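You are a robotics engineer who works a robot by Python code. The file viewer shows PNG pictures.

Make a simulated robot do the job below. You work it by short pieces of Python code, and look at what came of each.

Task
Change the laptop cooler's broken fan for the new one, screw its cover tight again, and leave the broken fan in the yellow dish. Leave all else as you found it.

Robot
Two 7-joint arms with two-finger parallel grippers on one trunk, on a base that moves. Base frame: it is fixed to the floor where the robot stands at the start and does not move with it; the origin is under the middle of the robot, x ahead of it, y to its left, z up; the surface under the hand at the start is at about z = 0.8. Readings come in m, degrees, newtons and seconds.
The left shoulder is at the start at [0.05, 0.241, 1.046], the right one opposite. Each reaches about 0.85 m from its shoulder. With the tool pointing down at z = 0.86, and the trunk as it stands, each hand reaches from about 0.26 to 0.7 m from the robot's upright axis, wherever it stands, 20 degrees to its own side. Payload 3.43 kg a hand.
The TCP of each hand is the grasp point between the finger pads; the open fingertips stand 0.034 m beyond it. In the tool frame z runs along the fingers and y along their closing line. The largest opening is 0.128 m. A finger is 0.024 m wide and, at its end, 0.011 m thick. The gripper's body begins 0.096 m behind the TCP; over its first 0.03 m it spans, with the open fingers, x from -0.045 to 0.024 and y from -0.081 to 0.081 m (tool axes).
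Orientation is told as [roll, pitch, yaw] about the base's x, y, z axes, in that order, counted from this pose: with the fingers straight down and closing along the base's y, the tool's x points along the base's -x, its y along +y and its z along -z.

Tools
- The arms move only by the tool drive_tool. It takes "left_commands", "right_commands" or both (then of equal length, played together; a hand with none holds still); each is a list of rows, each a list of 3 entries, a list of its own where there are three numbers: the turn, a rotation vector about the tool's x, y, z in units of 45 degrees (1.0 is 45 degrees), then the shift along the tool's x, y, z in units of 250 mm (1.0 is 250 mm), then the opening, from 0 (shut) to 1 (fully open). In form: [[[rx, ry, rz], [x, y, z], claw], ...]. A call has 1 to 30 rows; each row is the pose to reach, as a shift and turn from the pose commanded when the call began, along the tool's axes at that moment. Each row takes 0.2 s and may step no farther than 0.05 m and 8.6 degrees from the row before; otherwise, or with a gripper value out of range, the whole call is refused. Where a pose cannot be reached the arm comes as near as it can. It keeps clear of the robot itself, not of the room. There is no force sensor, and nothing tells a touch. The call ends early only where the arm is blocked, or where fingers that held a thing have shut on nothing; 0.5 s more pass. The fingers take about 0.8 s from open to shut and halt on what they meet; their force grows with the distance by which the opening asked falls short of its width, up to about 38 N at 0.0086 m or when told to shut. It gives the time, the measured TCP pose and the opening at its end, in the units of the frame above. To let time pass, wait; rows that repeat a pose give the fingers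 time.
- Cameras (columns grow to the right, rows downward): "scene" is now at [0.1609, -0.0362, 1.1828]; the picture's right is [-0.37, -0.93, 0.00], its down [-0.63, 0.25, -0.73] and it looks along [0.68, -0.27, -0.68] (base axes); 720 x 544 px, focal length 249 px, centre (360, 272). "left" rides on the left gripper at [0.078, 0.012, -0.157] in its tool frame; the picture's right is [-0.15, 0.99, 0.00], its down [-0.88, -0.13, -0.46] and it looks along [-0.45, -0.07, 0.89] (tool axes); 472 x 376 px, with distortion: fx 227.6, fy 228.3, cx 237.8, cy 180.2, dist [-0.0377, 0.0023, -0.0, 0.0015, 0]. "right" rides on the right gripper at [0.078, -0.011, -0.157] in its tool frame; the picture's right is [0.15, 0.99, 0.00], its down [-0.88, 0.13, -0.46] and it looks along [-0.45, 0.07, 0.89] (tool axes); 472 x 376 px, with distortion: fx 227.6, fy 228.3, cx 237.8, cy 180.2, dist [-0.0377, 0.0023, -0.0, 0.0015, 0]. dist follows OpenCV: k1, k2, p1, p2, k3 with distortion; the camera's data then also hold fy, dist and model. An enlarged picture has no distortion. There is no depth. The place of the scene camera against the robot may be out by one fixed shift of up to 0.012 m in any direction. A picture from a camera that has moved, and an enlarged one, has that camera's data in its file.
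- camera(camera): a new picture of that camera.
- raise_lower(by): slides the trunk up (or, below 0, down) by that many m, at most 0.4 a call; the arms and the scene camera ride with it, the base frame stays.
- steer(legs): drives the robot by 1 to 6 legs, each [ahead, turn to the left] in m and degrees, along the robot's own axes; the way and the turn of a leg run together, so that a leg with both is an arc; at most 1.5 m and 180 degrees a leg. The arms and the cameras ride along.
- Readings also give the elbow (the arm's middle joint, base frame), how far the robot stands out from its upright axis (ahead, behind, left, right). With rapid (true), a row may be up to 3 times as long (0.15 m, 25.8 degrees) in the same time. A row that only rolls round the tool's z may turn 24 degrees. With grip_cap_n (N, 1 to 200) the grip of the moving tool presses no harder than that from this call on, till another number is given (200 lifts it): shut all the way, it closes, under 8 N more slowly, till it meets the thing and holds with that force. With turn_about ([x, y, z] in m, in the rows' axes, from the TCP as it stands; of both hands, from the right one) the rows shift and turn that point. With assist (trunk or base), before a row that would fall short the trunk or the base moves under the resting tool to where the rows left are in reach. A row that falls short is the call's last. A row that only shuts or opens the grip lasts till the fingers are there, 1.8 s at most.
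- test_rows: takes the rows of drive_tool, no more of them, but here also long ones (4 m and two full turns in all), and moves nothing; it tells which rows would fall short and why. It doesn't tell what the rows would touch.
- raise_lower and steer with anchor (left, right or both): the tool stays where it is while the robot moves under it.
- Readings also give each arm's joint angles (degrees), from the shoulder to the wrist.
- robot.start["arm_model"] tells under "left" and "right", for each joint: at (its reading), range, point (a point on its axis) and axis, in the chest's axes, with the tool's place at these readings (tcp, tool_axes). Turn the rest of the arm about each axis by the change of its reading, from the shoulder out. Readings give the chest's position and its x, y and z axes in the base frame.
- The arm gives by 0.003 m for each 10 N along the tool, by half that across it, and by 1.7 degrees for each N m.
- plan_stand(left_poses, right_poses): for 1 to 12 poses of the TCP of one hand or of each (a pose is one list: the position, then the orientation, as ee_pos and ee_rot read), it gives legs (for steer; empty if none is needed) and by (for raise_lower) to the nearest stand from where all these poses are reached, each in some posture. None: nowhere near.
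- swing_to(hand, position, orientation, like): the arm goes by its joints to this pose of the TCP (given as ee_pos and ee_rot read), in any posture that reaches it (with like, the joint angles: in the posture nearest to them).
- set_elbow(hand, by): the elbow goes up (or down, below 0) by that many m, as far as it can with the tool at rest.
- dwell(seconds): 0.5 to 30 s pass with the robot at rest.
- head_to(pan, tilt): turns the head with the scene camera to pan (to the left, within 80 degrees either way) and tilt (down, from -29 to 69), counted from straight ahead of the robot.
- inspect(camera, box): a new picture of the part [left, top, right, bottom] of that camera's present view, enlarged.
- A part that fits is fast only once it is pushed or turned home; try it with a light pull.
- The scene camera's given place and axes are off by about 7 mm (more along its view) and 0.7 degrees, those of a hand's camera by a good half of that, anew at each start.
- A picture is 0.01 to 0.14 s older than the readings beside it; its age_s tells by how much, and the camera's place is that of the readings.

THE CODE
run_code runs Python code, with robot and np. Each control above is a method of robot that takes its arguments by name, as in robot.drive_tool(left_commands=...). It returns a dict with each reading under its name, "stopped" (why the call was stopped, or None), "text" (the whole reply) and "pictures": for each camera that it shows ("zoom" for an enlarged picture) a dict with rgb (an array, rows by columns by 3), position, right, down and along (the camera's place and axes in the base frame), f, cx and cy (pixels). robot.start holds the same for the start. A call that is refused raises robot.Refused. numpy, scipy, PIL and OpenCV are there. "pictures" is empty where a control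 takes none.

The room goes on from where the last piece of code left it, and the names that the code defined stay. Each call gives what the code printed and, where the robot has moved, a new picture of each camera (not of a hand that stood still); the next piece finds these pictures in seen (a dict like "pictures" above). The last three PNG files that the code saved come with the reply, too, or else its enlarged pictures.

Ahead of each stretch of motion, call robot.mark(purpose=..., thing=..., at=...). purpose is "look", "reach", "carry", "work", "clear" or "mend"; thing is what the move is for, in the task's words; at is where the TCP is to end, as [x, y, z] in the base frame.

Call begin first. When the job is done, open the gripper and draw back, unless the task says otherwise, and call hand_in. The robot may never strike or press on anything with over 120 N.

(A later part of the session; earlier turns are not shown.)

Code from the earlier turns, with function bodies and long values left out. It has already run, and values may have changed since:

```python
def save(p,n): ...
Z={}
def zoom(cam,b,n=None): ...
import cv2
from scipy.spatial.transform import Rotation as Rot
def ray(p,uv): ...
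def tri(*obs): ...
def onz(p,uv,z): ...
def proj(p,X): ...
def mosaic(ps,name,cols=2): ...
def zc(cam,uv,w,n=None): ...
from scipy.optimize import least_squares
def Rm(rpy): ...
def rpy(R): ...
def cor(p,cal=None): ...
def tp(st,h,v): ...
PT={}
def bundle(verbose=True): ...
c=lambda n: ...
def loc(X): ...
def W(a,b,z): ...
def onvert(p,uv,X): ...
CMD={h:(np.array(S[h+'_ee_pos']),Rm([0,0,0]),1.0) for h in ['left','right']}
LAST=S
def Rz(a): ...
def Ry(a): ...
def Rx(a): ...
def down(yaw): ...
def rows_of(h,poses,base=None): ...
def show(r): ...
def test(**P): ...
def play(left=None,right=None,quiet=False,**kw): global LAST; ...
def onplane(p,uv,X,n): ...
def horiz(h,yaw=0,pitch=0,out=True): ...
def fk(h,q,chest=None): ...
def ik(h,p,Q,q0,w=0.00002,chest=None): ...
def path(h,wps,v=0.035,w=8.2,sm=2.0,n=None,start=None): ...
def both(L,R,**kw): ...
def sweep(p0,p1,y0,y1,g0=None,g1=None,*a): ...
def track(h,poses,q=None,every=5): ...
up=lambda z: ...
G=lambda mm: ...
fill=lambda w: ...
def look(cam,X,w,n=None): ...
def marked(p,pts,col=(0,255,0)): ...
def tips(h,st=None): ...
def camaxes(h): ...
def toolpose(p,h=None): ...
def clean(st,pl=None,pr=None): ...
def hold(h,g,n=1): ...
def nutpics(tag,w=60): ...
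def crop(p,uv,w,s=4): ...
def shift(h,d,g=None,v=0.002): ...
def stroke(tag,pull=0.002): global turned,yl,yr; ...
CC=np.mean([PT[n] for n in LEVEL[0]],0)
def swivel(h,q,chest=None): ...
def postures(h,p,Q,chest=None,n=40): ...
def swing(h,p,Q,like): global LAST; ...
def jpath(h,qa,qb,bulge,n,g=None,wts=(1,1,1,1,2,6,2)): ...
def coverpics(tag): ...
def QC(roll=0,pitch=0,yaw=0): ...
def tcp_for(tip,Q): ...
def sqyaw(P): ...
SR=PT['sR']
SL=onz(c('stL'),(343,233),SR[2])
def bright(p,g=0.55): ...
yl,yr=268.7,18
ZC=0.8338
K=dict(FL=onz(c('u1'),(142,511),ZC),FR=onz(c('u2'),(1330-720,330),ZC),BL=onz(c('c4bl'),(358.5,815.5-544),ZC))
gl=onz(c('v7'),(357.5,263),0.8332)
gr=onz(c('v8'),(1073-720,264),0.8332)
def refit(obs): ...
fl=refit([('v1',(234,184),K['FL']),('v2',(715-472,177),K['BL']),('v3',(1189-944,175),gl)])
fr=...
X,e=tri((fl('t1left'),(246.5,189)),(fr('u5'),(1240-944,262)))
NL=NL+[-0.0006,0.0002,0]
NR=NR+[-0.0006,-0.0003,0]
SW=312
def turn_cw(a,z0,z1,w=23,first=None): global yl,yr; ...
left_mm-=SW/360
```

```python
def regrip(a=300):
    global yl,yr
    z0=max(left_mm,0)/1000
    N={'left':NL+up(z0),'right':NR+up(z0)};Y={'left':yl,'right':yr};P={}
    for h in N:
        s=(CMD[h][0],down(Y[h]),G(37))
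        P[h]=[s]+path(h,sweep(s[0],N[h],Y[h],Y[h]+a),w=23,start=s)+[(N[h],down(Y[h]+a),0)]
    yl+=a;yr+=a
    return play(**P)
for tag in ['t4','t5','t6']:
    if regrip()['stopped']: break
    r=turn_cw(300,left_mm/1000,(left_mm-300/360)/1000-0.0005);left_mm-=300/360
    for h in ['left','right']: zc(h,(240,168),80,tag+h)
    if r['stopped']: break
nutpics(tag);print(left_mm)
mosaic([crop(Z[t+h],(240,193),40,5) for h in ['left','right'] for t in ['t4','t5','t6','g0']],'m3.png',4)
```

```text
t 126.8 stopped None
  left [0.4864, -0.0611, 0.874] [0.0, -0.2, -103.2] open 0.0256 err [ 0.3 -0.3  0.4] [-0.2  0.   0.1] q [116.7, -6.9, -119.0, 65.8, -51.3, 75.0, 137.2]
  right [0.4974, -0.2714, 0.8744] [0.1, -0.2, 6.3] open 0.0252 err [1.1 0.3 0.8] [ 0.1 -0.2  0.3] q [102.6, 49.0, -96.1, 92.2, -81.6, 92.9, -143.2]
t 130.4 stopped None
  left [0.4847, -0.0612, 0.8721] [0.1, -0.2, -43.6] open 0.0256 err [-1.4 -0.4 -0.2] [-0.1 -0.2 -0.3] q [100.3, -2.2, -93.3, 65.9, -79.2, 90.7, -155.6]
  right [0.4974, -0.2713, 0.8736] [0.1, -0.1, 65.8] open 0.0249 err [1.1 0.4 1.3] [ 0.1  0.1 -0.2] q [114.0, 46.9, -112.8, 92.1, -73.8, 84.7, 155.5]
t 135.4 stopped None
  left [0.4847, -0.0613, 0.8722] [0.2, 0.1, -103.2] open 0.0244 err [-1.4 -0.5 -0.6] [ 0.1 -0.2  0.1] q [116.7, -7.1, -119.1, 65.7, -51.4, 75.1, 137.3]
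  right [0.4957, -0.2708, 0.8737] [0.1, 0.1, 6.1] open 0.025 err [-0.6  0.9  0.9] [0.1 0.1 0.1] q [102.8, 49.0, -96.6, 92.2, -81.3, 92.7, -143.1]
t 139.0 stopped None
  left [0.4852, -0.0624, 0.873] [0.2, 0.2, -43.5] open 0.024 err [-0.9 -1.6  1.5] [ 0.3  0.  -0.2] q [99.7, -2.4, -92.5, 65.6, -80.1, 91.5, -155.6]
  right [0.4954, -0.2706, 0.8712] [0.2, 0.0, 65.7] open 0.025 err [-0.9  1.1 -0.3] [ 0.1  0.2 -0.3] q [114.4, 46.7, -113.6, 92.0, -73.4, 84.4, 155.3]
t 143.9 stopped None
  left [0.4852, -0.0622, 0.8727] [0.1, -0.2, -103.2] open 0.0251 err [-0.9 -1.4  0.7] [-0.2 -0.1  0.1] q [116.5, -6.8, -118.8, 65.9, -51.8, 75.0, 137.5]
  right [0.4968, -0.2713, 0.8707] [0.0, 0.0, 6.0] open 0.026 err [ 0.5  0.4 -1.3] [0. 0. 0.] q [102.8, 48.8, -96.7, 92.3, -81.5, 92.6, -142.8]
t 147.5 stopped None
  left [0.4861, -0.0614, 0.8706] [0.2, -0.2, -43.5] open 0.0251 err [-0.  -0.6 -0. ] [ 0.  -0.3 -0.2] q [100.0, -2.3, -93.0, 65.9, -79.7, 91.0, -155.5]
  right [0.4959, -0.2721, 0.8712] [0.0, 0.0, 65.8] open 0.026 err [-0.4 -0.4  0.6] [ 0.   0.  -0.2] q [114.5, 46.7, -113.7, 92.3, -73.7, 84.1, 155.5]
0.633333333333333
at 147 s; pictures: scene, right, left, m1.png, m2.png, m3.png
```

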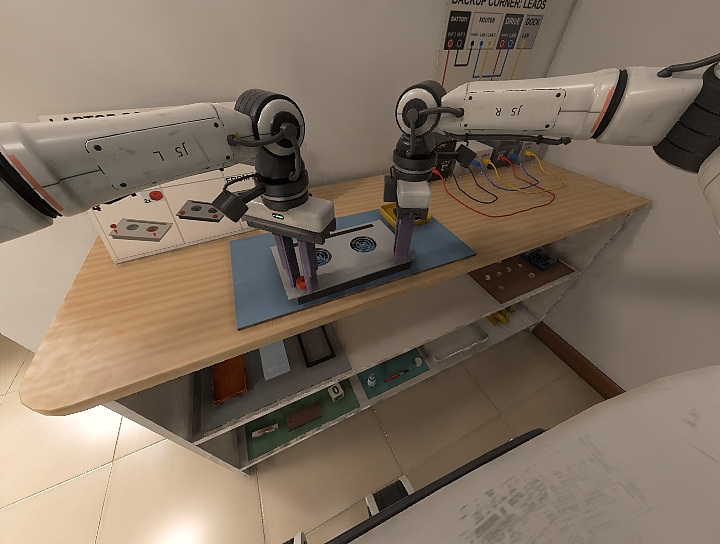

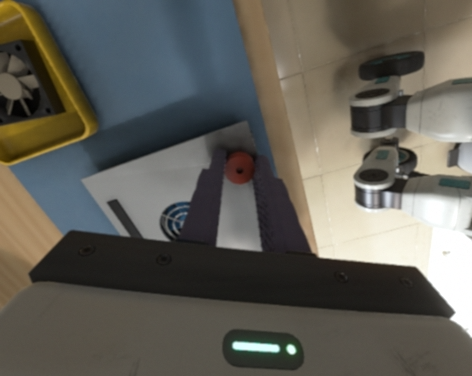

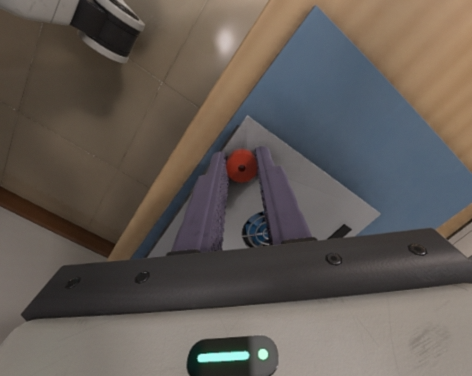

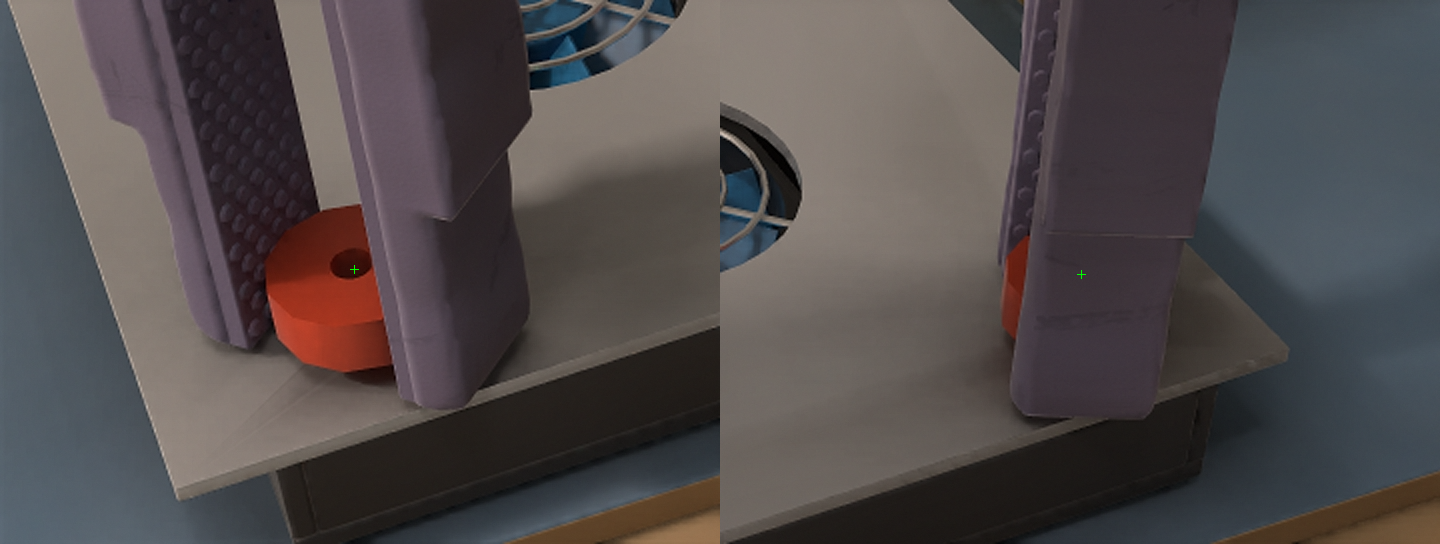

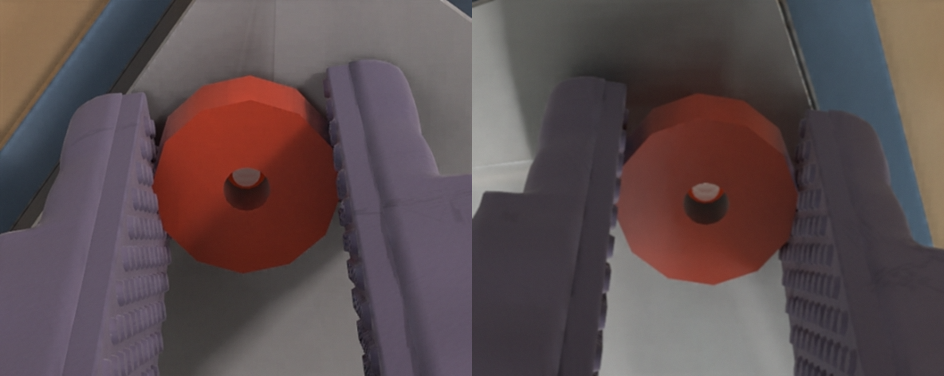

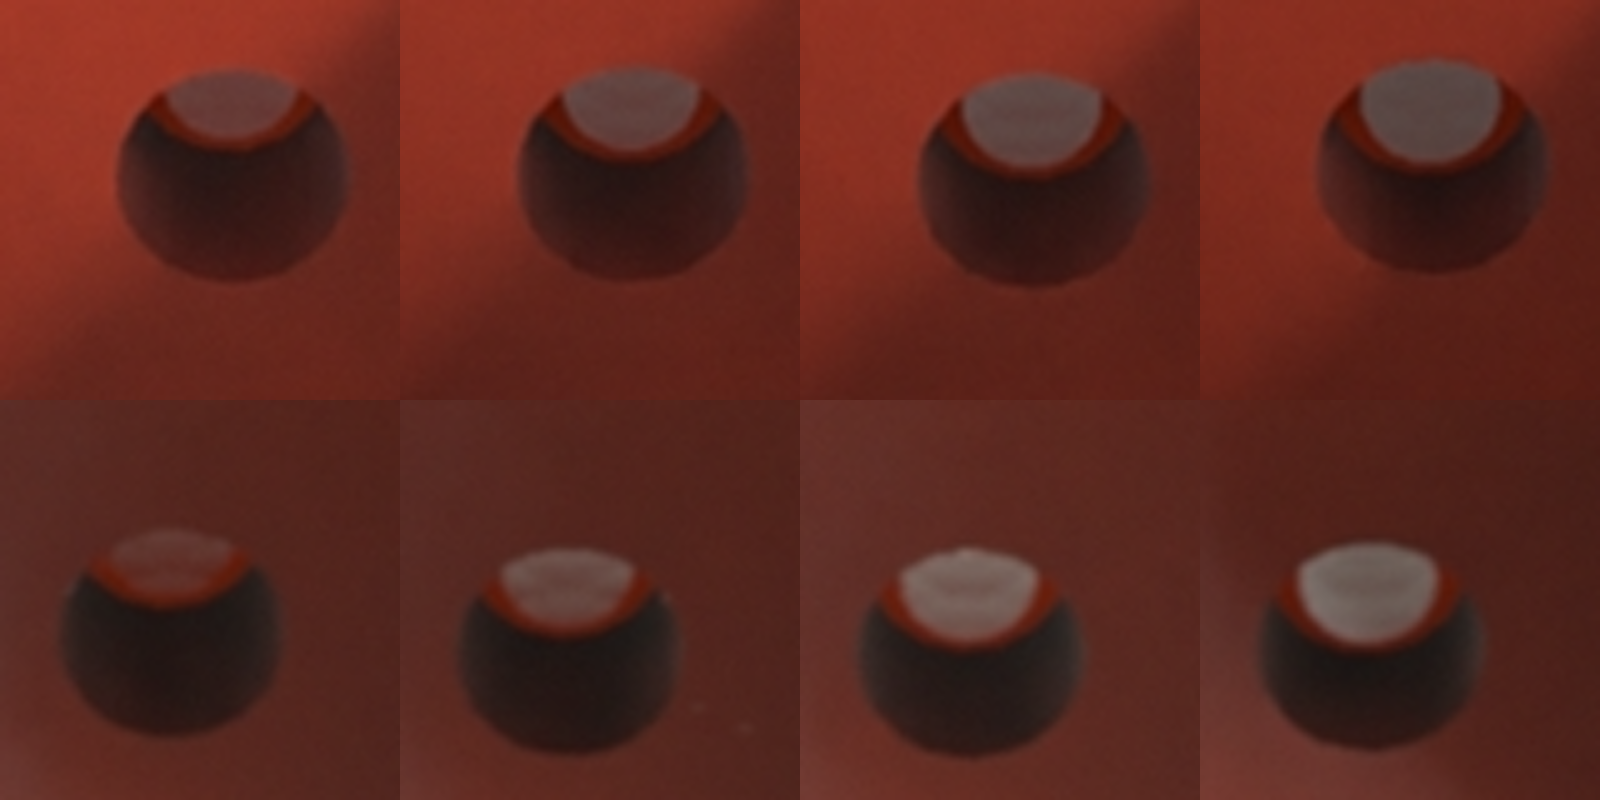

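```python
def nutangle(p):
    im=cv2.GaussianBlur(p['rgb'],(3,3),0).astype(float);m=((im[...,0]>1.55*im[...,1])&(im[...,0]>1.55*im[...,2])).astype(np.uint8)
    cs,_=cv2.findContours(m,cv2.RETR_EXTERNAL,cv2.CHAIN_APPROX_NONE);k=max(cs,key=len)[:,0].astype(float)
    k=k[k[:,1]>k[:,1].max()-55]
    q=cor(p);a,Q=toolpose(p);V=np.array([Q.T@(onplane(q,u,a+Q[:,2]*0.0215,Q[:,2])-a) for u in k])[:,:2]*1000
    best=None
    for t0 in [0,10,20]:
        def f(x):
            D=V-x[:2];th=np.degrees(np.arctan2(D[:,1],D[:,0]));return np.linalg.norm(D,axis=1)*np.cos(np.radians((th-x[3]+15)%30-15))-x[2]
        s=least_squares(f,[0,0,13.4,t0],loss='soft_l1',f_scale=0.1)
        if best is None or s.cost<best.cost: best=s
    return round((best.x[3]+15)%30-15,1)
def slip(tag):
    v=[nutangle(zc(h,(240,168),80,tag+h)) for h in ['left','right']];print(tag,'nut angle in hand',v);return np.array(v)
regrip();a0=slip('t7a')
turn_cw(215,0.0006,-0.0003,w=20);a1=slip('t7')
nutpics('t7')
mosaic([crop(Z[t+h],(240,193),40,5) for h in ['left','right'] for t in ['t7a','t7','g0']],'m3.png',3)
```

```text
t 152.4 stopped None
  left [0.4864, -0.0614, 0.8722] [0.2, 0.0, -103.3] open 0.0259 err [ 0.3 -0.6  1.1] [-0.  -0.2  0. ] q [115.9, -6.5, -117.9, 66.0, -53.0, 75.5, 138.0]
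  right [0.4957, -0.2722, 0.8717] [0.3, 0.0, 6.0] open 0.0249 err [-0.6 -0.5  0.6] [0.3 0.  0. ] q [103.5, 49.0, -97.8, 92.2, -80.9, 91.9, -143.2]
t7a nut angle in hand [np.float64(-4.5), np.float64(2.1)]
t 155.4 stopped None
  left [0.4858, -0.0607, 0.8699] [0.2, 0.2, 42.0] open 0.0259 err [-0.3  0.1 -0.3] [0.  0.3 0.3] q [102.7, -2.7, -97.4, 65.4, -75.0, 88.3, -71.0]
  right [0.4963, -0.2721, 0.8711] [0.0, 0.2, 151.0] open 0.0249 err [ 0.  -0.4  0.9] [-0.1 -0.2 -0. ] q [110.3, 47.7, -107.8, 92.3, -76.8, 87.2, 71.2]
t7 nut angle in hand [np.float64(-4.4), np.float64(2.2)]
at 155 s; pictures: scene, right, left, m1.png, m2.png, m3.png
```

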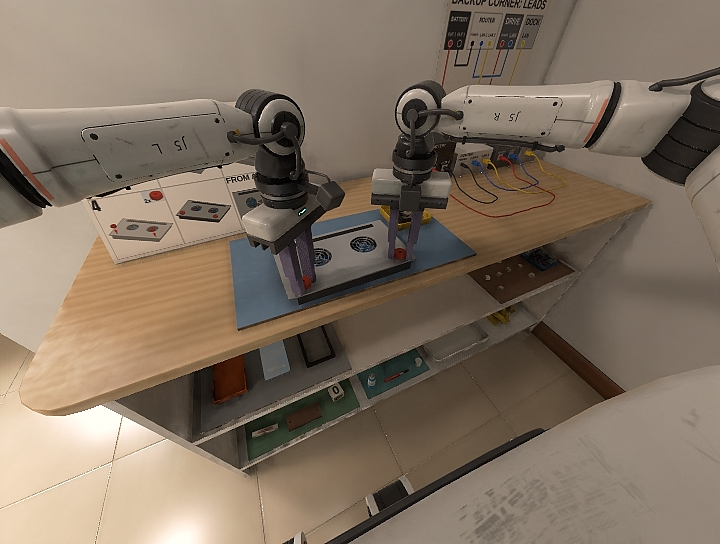

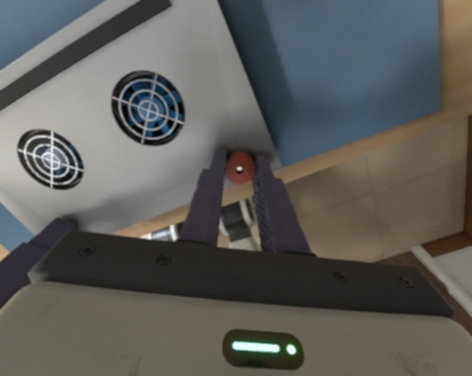

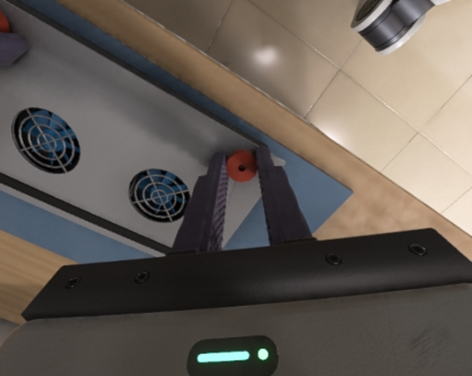

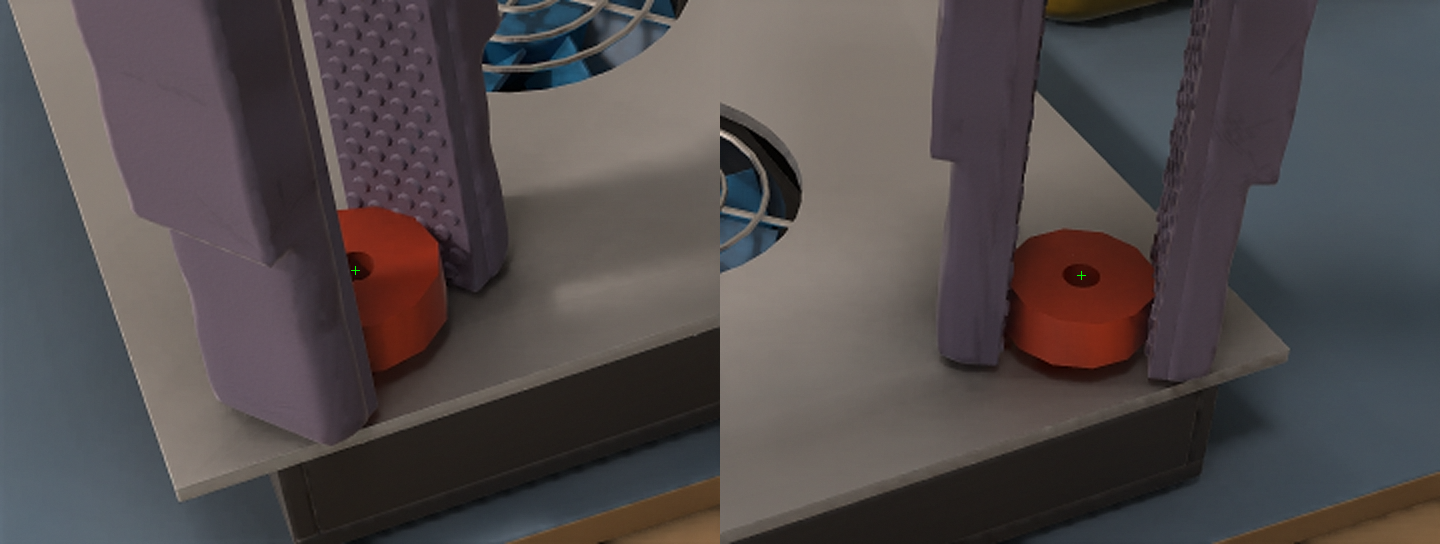

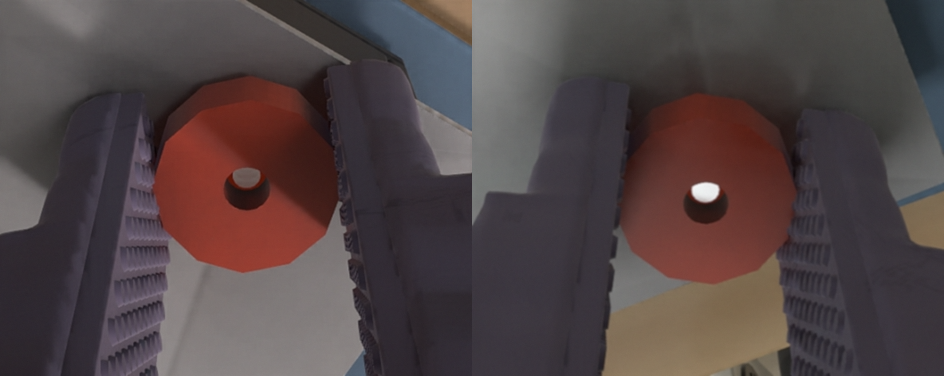

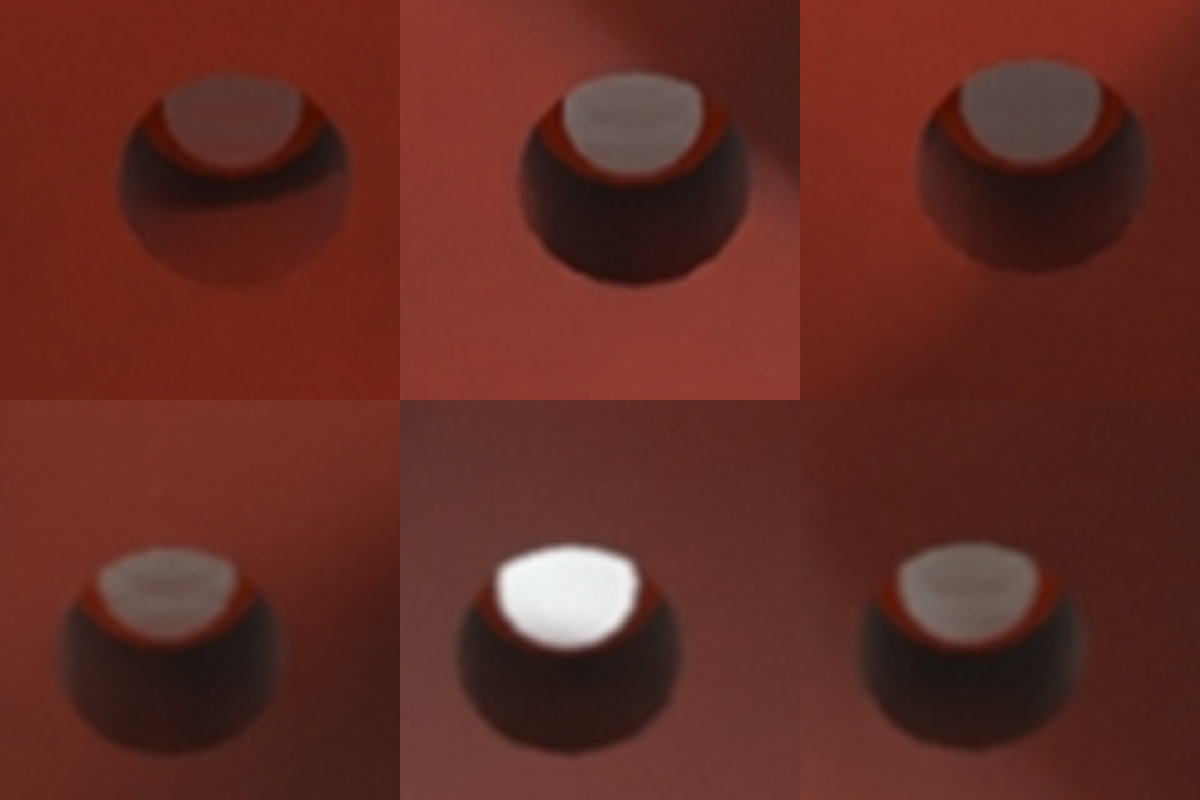

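```python
done={'left':False,'right':False};Y={'left':yl,'right':yr};N={'left':NL-up(0.0003),'right':NR-up(0.0003)}
for k in range(4):
    P={}
    for h in Y:
        if not done[h]: P[h]=[(N[h],down(Y[h]-a),0) for a in (8,15,21)];Y[h]-=21
    r=play(**P);a=slip('t8')
    for i,h in enumerate(Y):
        e=np.degrees(Rot.from_matrix(Rm(r[h+'_ee_rot'])@CMD[h][1].T).as_rotvec()[2])
        if abs((a[i]-a1[i]+15)%30-15)>2 or e>1.2: done[h]=True
    if all(done.values()) or r['stopped']: break
yl,yr=Y['left'],Y['right'];print(done,Y)
nutpics('t8')
mosaic([crop(Z[t+h],(240,193),40,5) for h in ['left','right'] for t in ['t7','t8','g0']],'m3.png',3)
```

```text
t 156.3 stopped None
  left [0.4857, -0.0606, 0.8698] [0.3, 0.1, 21.2] open 0.0259 err [-0.4  0.2 -0.4] [0.2 0.2 0.5] q [101.8, -2.6, -96.0, 65.4, -76.5, 89.2, -91.6]
  right [0.4962, -0.2721, 0.8711] [0.1, 0.1, 130.2] open 0.0249 err [-0.1 -0.4  0.9] [-0.1  0.   0.2] q [110.7, 47.5, -108.3, 92.2, -76.5, 86.9, 92.0]
t8 nut angle in hand [np.float64(-4.6), np.float64(1.7)]
t 157.2 stopped None
  left [0.4858, -0.0605, 0.8698] [0.1, 0.1, -0.2] open 0.0256 err [-0.3  0.3 -0.4] [0.1 0.1 0.1] q [101.0, -2.5, -94.7, 65.5, -77.8, 90.0, -112.5]
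  right [0.4961, -0.272, 0.8711] [0.1, 0.1, 109.3] open 0.0241 err [-0.2 -0.3  0.9] [-0.1  0.1  0.3] q [112.4, 47.1, -110.7, 92.2, -75.2, 85.7, 112.6]
t8 nut angle in hand [np.float64(-10.3), np.float64(-6.7)]
{'left': True, 'right': True} {'left': -0.30000000000001137, 'right': -251}
at 157 s; pictures: scene, right, left, m1.png, m2.png, m3.png
```

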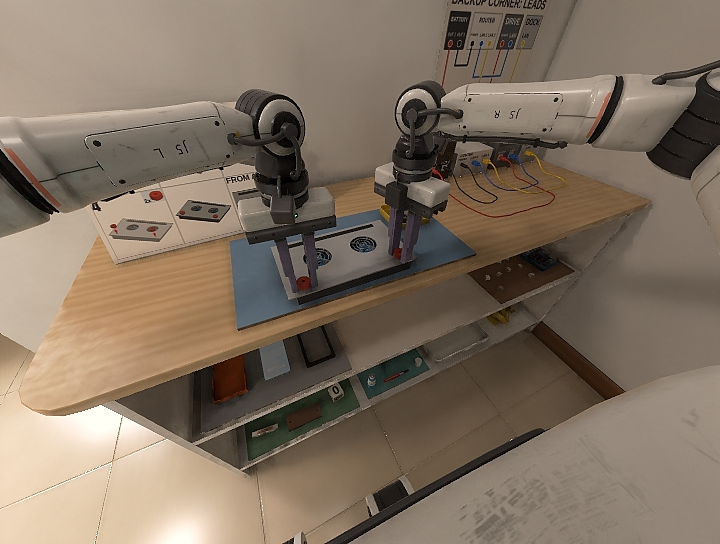

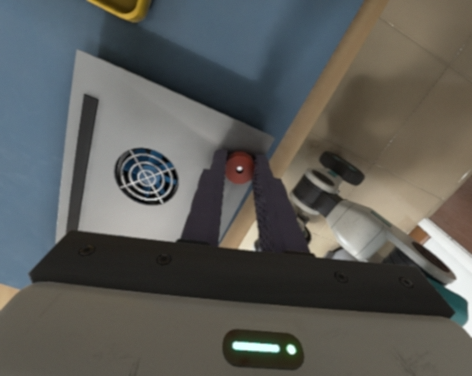

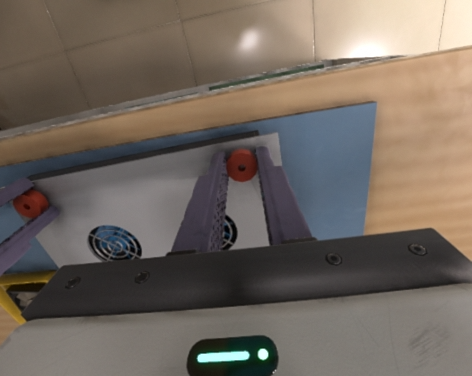

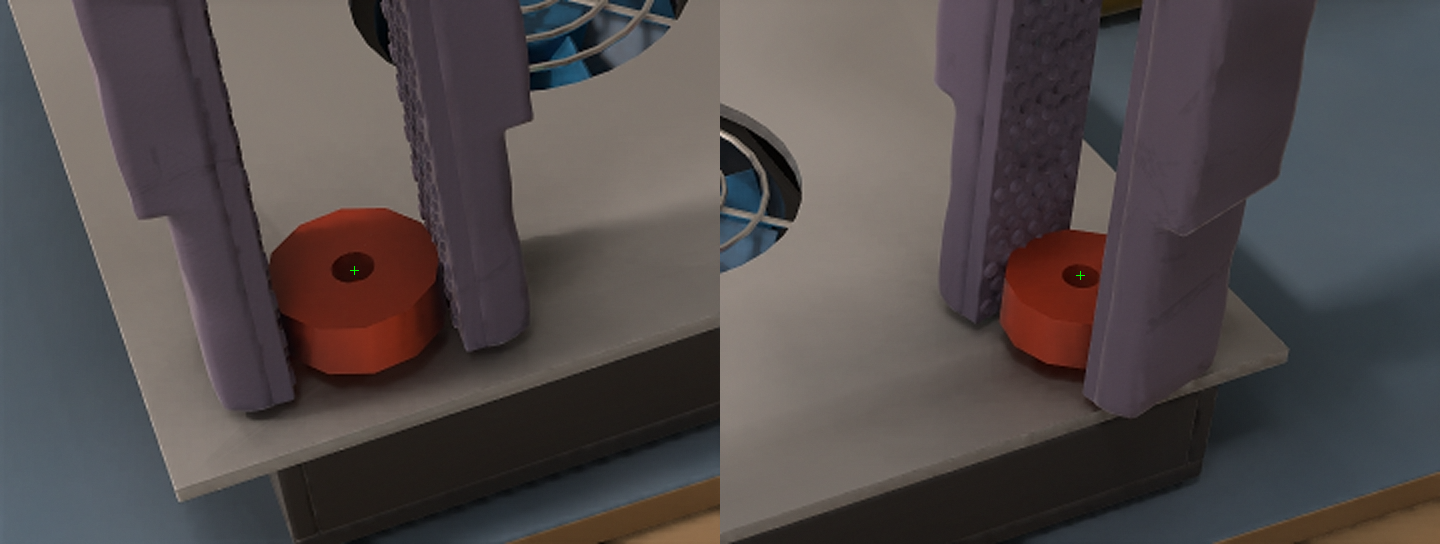

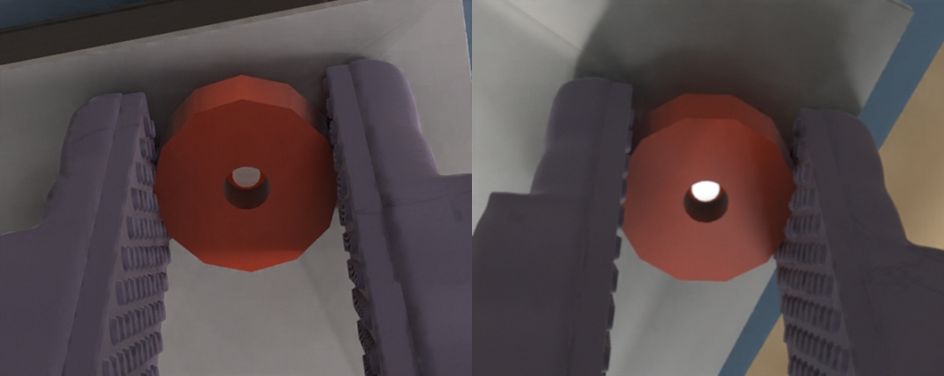

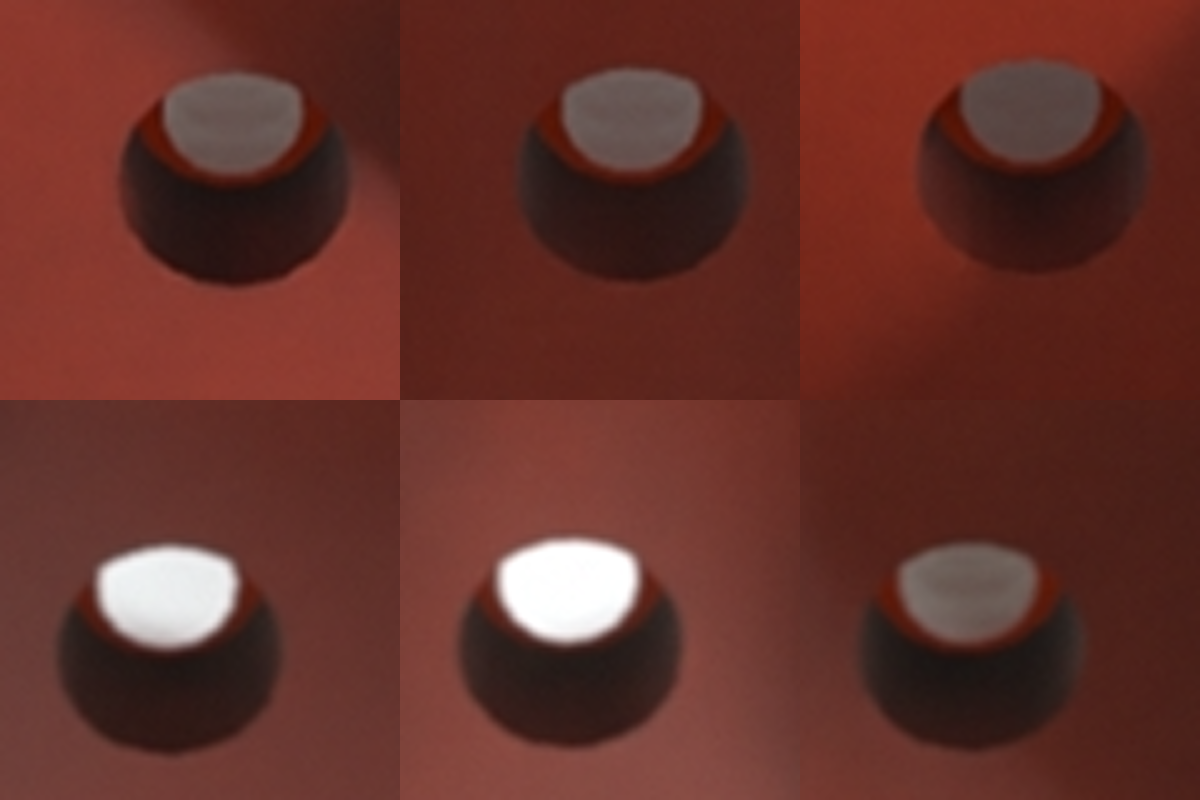

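```python
a2=a
P={h:[(N[h],down(Y[h]-x),0) for x in (5,10,13)] for h in Y}
for h in Y: Y[h]-=13
play(**P);a3=slip('t9');print('slip',(a2-a3)%30)
yl,yr=Y['left'],Y['right']
nutpics('t9')
```

```text
t 158.3 stopped None
  left [0.4858, -0.0604, 0.8698] [0.1, 0.0, -12.7] open 0.0239 err [-0.3  0.4 -0.4] [ 0.1 -0.   0.6] q [100.6, -2.4, -94.0, 65.6, -78.6, 90.5, -125.0]
  right [0.496, -0.2718, 0.8711] [0.1, 0.2, 96.6] open 0.0239 err [-0.3 -0.1  0.9] [-0.2  0.1  0.6] q [112.6, 47.1, -111.1, 92.2, -75.0, 85.5, 125.1]
t9 nut angle in hand [np.float64(8.7), np.float64(-7.2)]
slip [11.   0.5]
at 158 s; pictures: scene, right, left, m1.png, m2.png
```

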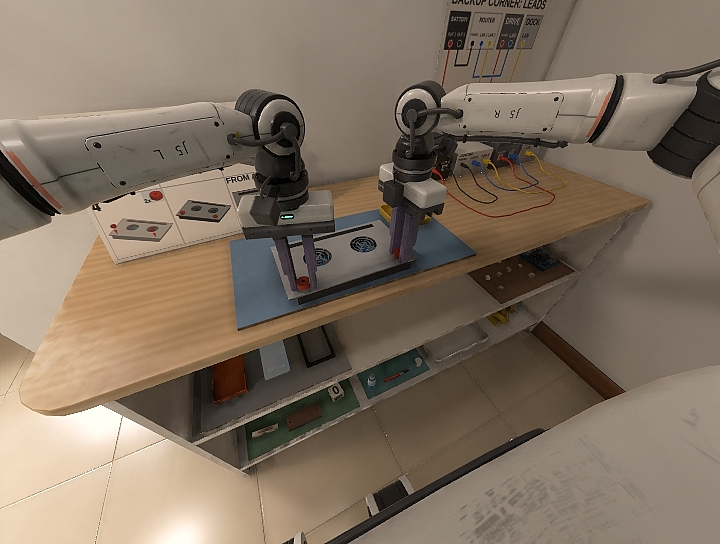

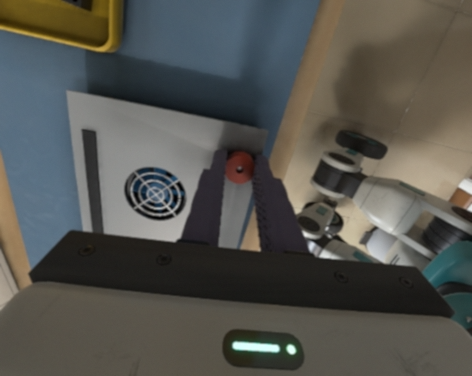

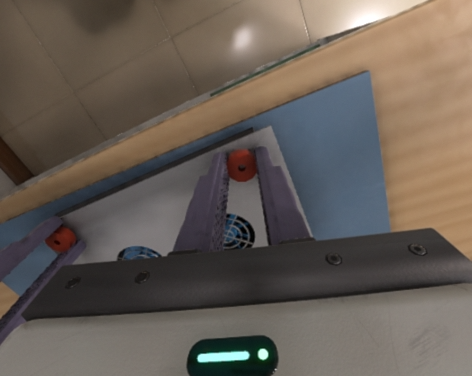

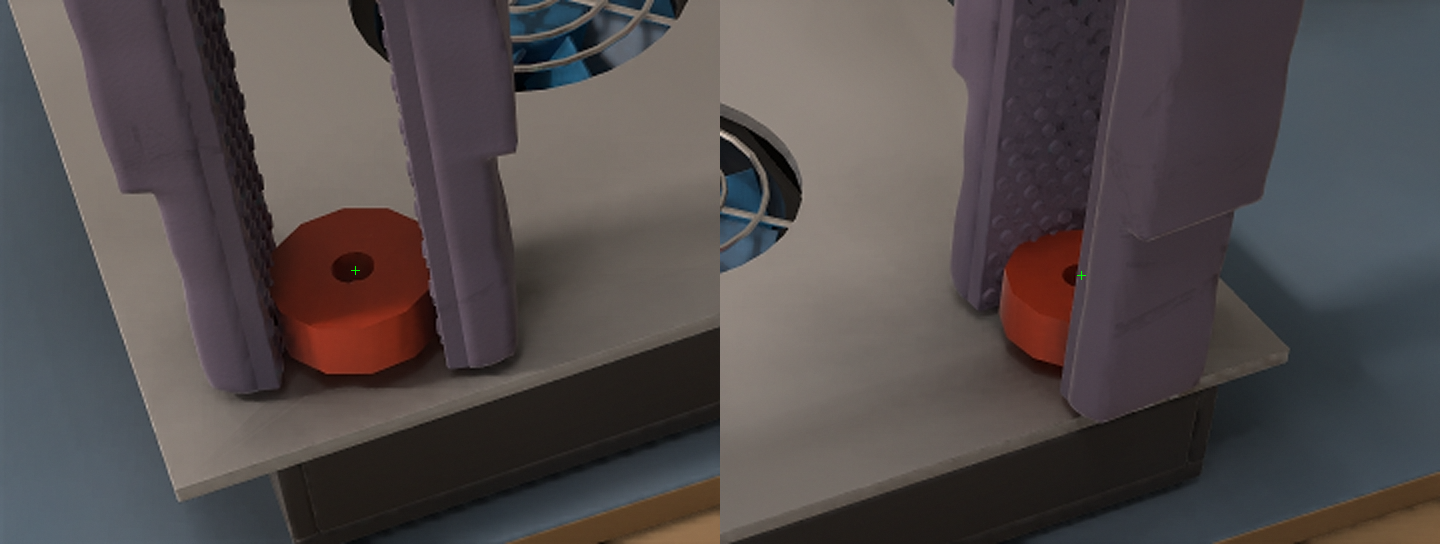

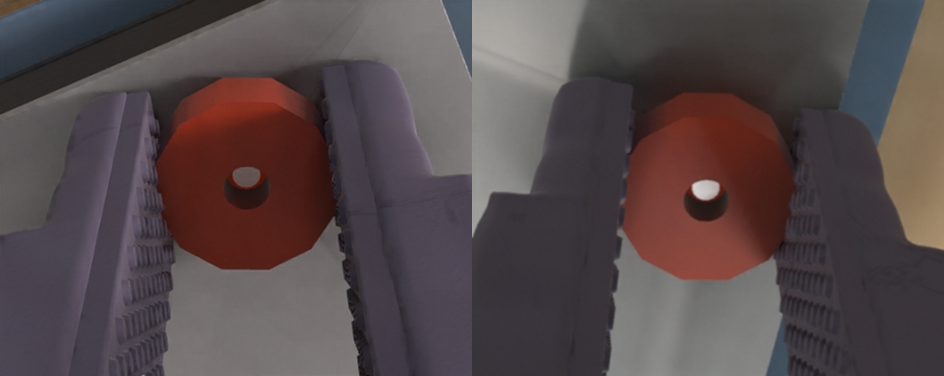

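```python
done={'left':False,'right':False};ap=a3
for k in range(3):
    P={}
    for h in Y:
        if not done[h]: P[h]=[(N[h],down(Y[h]-x),0) for x in (5,9)];Y[h]-=9
    r=play(**P);a=slip('t10')
    for i,h in enumerate(Y):
        e=np.degrees(Rot.from_matrix(Rm(r[h+'_ee_rot'])@CMD[h][1].T).as_rotvec()[2]);sl=-((a[i]-ap[i]+15)%30-15);print(h,'lag',round(e,2),'slip',round(sl,1))
        if sl>4 or e>1.5: done[h]=True
    ap=a
    if all(done.values()) or r['stopped']: break
yl,yr=Y['left'],Y['right'];print(done,Y)
nutpics('t10')
mosaic([crop(Z[t+h],(240,193),40,5) for h in ['left','right'] for t in ['t9','t10','g0']],'m3.png',3)
```

```text
t 159.5 stopped None
  left [0.4854, -0.0608, 0.8704] [0.2, -0.1, -21.9] open 0.0237 err [-0.7 -0.   0.2] [ 0.1 -0.2  0.4] q [100.3, -2.3, -93.5, 65.7, -79.2, 90.7, -134.1]
  right [0.4955, -0.2713, 0.8703] [0.3, 0.1, 87.6] open 0.024 err [-0.8  0.4  0.1] [-0.1  0.3  0.6] q [112.9, 47.0, -111.5, 92.3, -74.7, 85.4, 134.0]
t10 nut angle in hand [np.float64(7.9), np.float64(-8.4)]
left lag 0.4 slip 0.8
right lag 0.6 slip 1.2
t 160.3 stopped None
  left [0.4853, -0.0607, 0.8704] [0.2, -0.2, -30.1] open 0.0244 err [-0.8  0.1  0.2] [ 0.1 -0.3  1.2] q [100.0, -2.3, -93.1, 65.7, -79.6, 91.0, -142.3]
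  right [0.4956, -0.2715, 0.8703] [0.4, 0.1, 79.1] open 0.024 err [-0.7  0.2  0.1] [-0.   0.4  1.1] q [113.0, 46.9, -111.7, 92.0, -74.4, 85.4, 142.3]
t10 nut angle in hand [np.float64(6.4), np.float64(-9.4)]
left lag 1.2 slip 1.5
right lag 1.1 slip 1.0
t 161.0 stopped None
  left [0.4851, -0.0605, 0.8704] [0.2, -0.3, -39.1] open 0.0245 err [-1.   0.3  0.2] [-0.  -0.4  1.2] q [99.7, -2.0, -92.7, 66.2, -80.2, 91.0, -151.0]
  right [0.4955, -0.2717, 0.8703] [0.2, 0.3, 70.4] open 0.0246 err [-0.8 -0.   0.1] [-0.2  0.3  1.4] q [113.3, 46.9, -112.1, 92.1, -74.3, 85.2, 151.1]
t10 nut angle in hand [np.float64(5.8), np.float64(-10.6)]
left lag 1.2 slip 0.6
right lag 1.4 slip 1.2
{'left': False, 'right': False} {'left': -40.30000000000001, 'right': -291}
at 161 s; pictures: scene, right, left, m1.png, m2.png, m3.png
```

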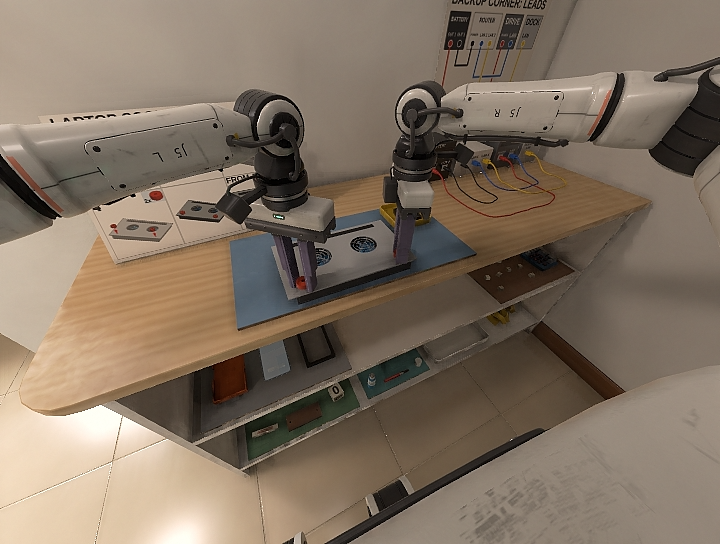

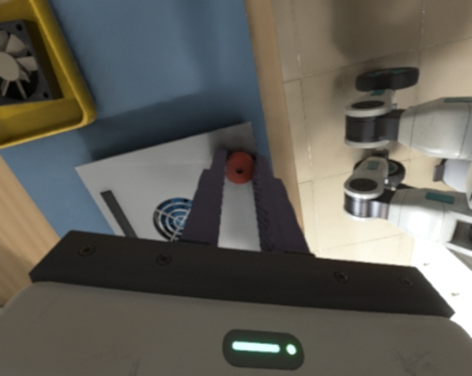

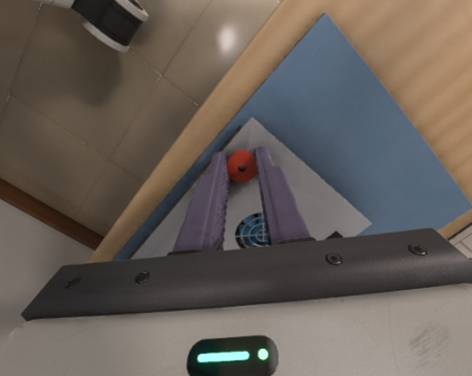

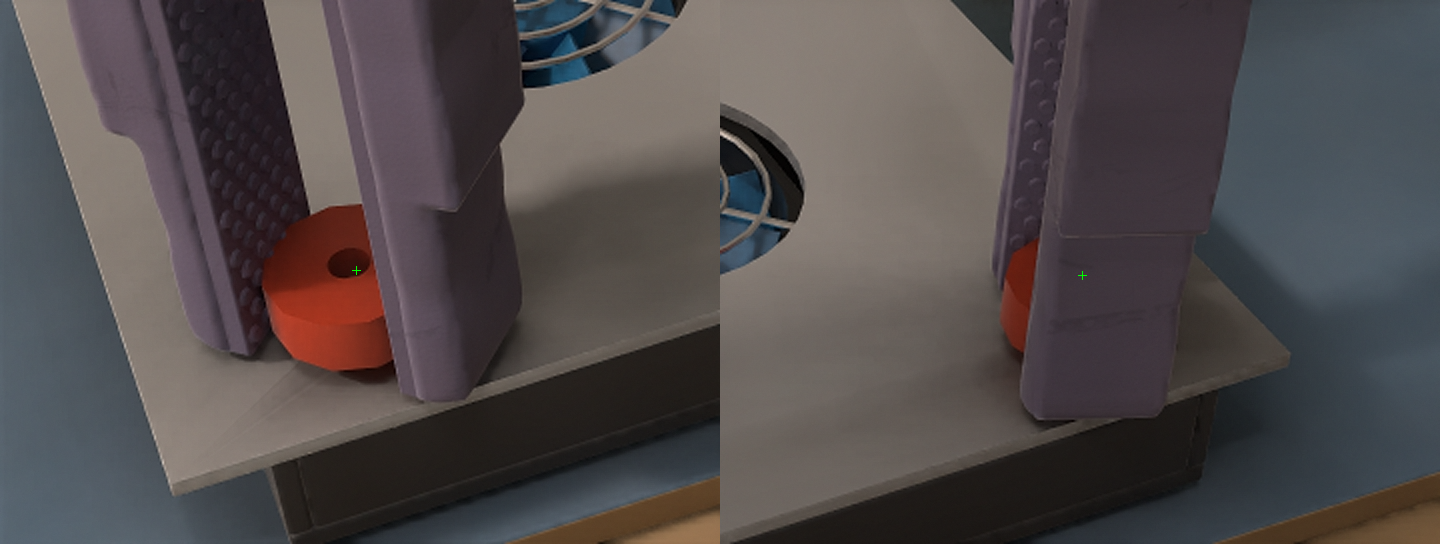

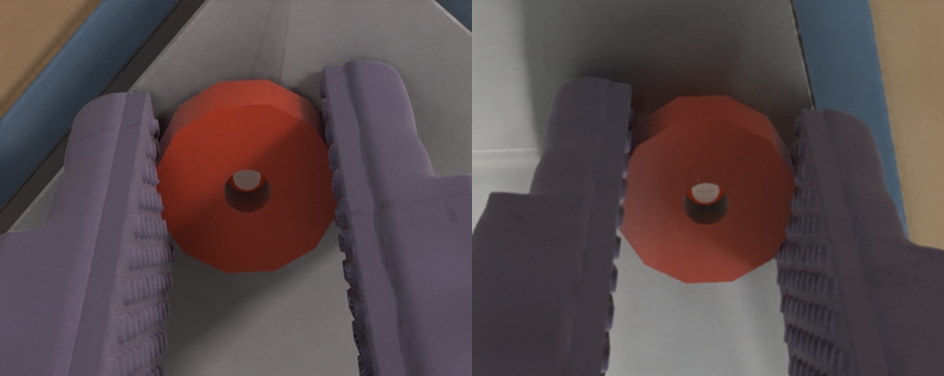

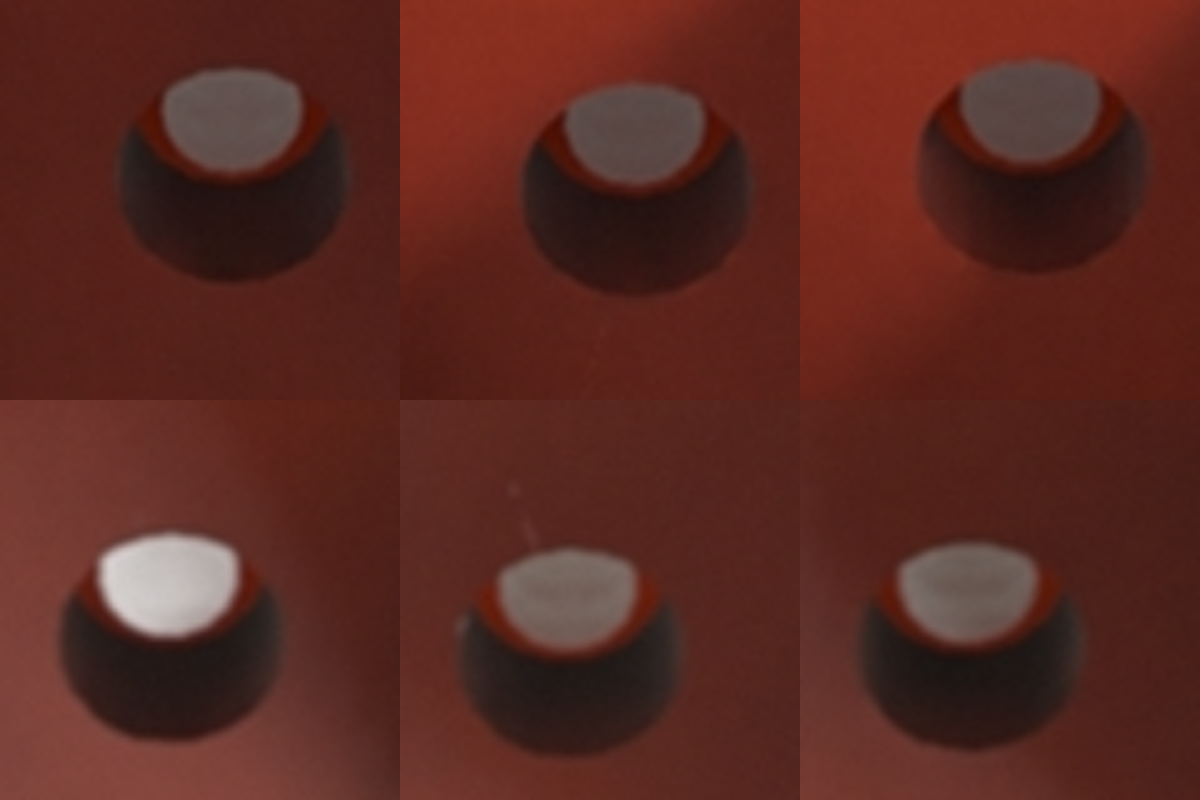

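```python
robot.mark(purpose='clear',thing='laptop cooler',at=[0.47,-0.36,0.97])
sL=(CMD['left'][0],down(yl+1.2),G(46));sR=(CMD['right'][0],down(yr+1.3),G(46))
play(left=[(sL[0],sL[1],0),sL],right=[(sR[0],sR[1],0),sR],quiet=True)
print(slip('rel'))
play(**both([(NL+up(0.04),None,G(46),0.02),([0.46,0.09,0.97],None,G(90))],[(NR+up(0.04),None,G(46),0.02),([0.47,-0.38,0.97],down(yr+10),G(90))]))
mosaic([look('scene',CC,170,'end0'),look('scene',[0.67,-0.389,0.82],80),marked(look('scene',PT['nutL'],60,'end1'),[PT['nutL']]),marked(look('scene',PT['nutR'],60,'end2'),[PT['nutR']])],'m1.png')
mosaic([crop(Z[t+h],(240,193),40,5) for h in ['left','right'] for t in ['t10','rel','g0']],'m3.png',3)
```

```text
rel nut angle in hand [np.float64(5.1), np.float64(-10.7)]
[  5.1 -10.7]
t 164.7 stopped None
  left [0.4587, 0.088, 0.9699] [-0.2, -0.2, -39.2] open 0.091 err [-1.3 -2.  -0.1] [-0.3 -0.  -0.1] q [109.3, 24.3, -87.2, 88.6, -72.3, 100.7, -152.8]
  right [0.4701, -0.3803, 0.9706] [-0.1, -0.1, 78.7] open 0.0903 err [ 0.1 -0.3  0.6] [ 0.1 -0.1 -0.3] q [124.7, 58.7, -109.6, 87.1, -73.1, 101.1, 128.3]
at 165 s; pictures: scene, right, left, m1.png, m3.png
```

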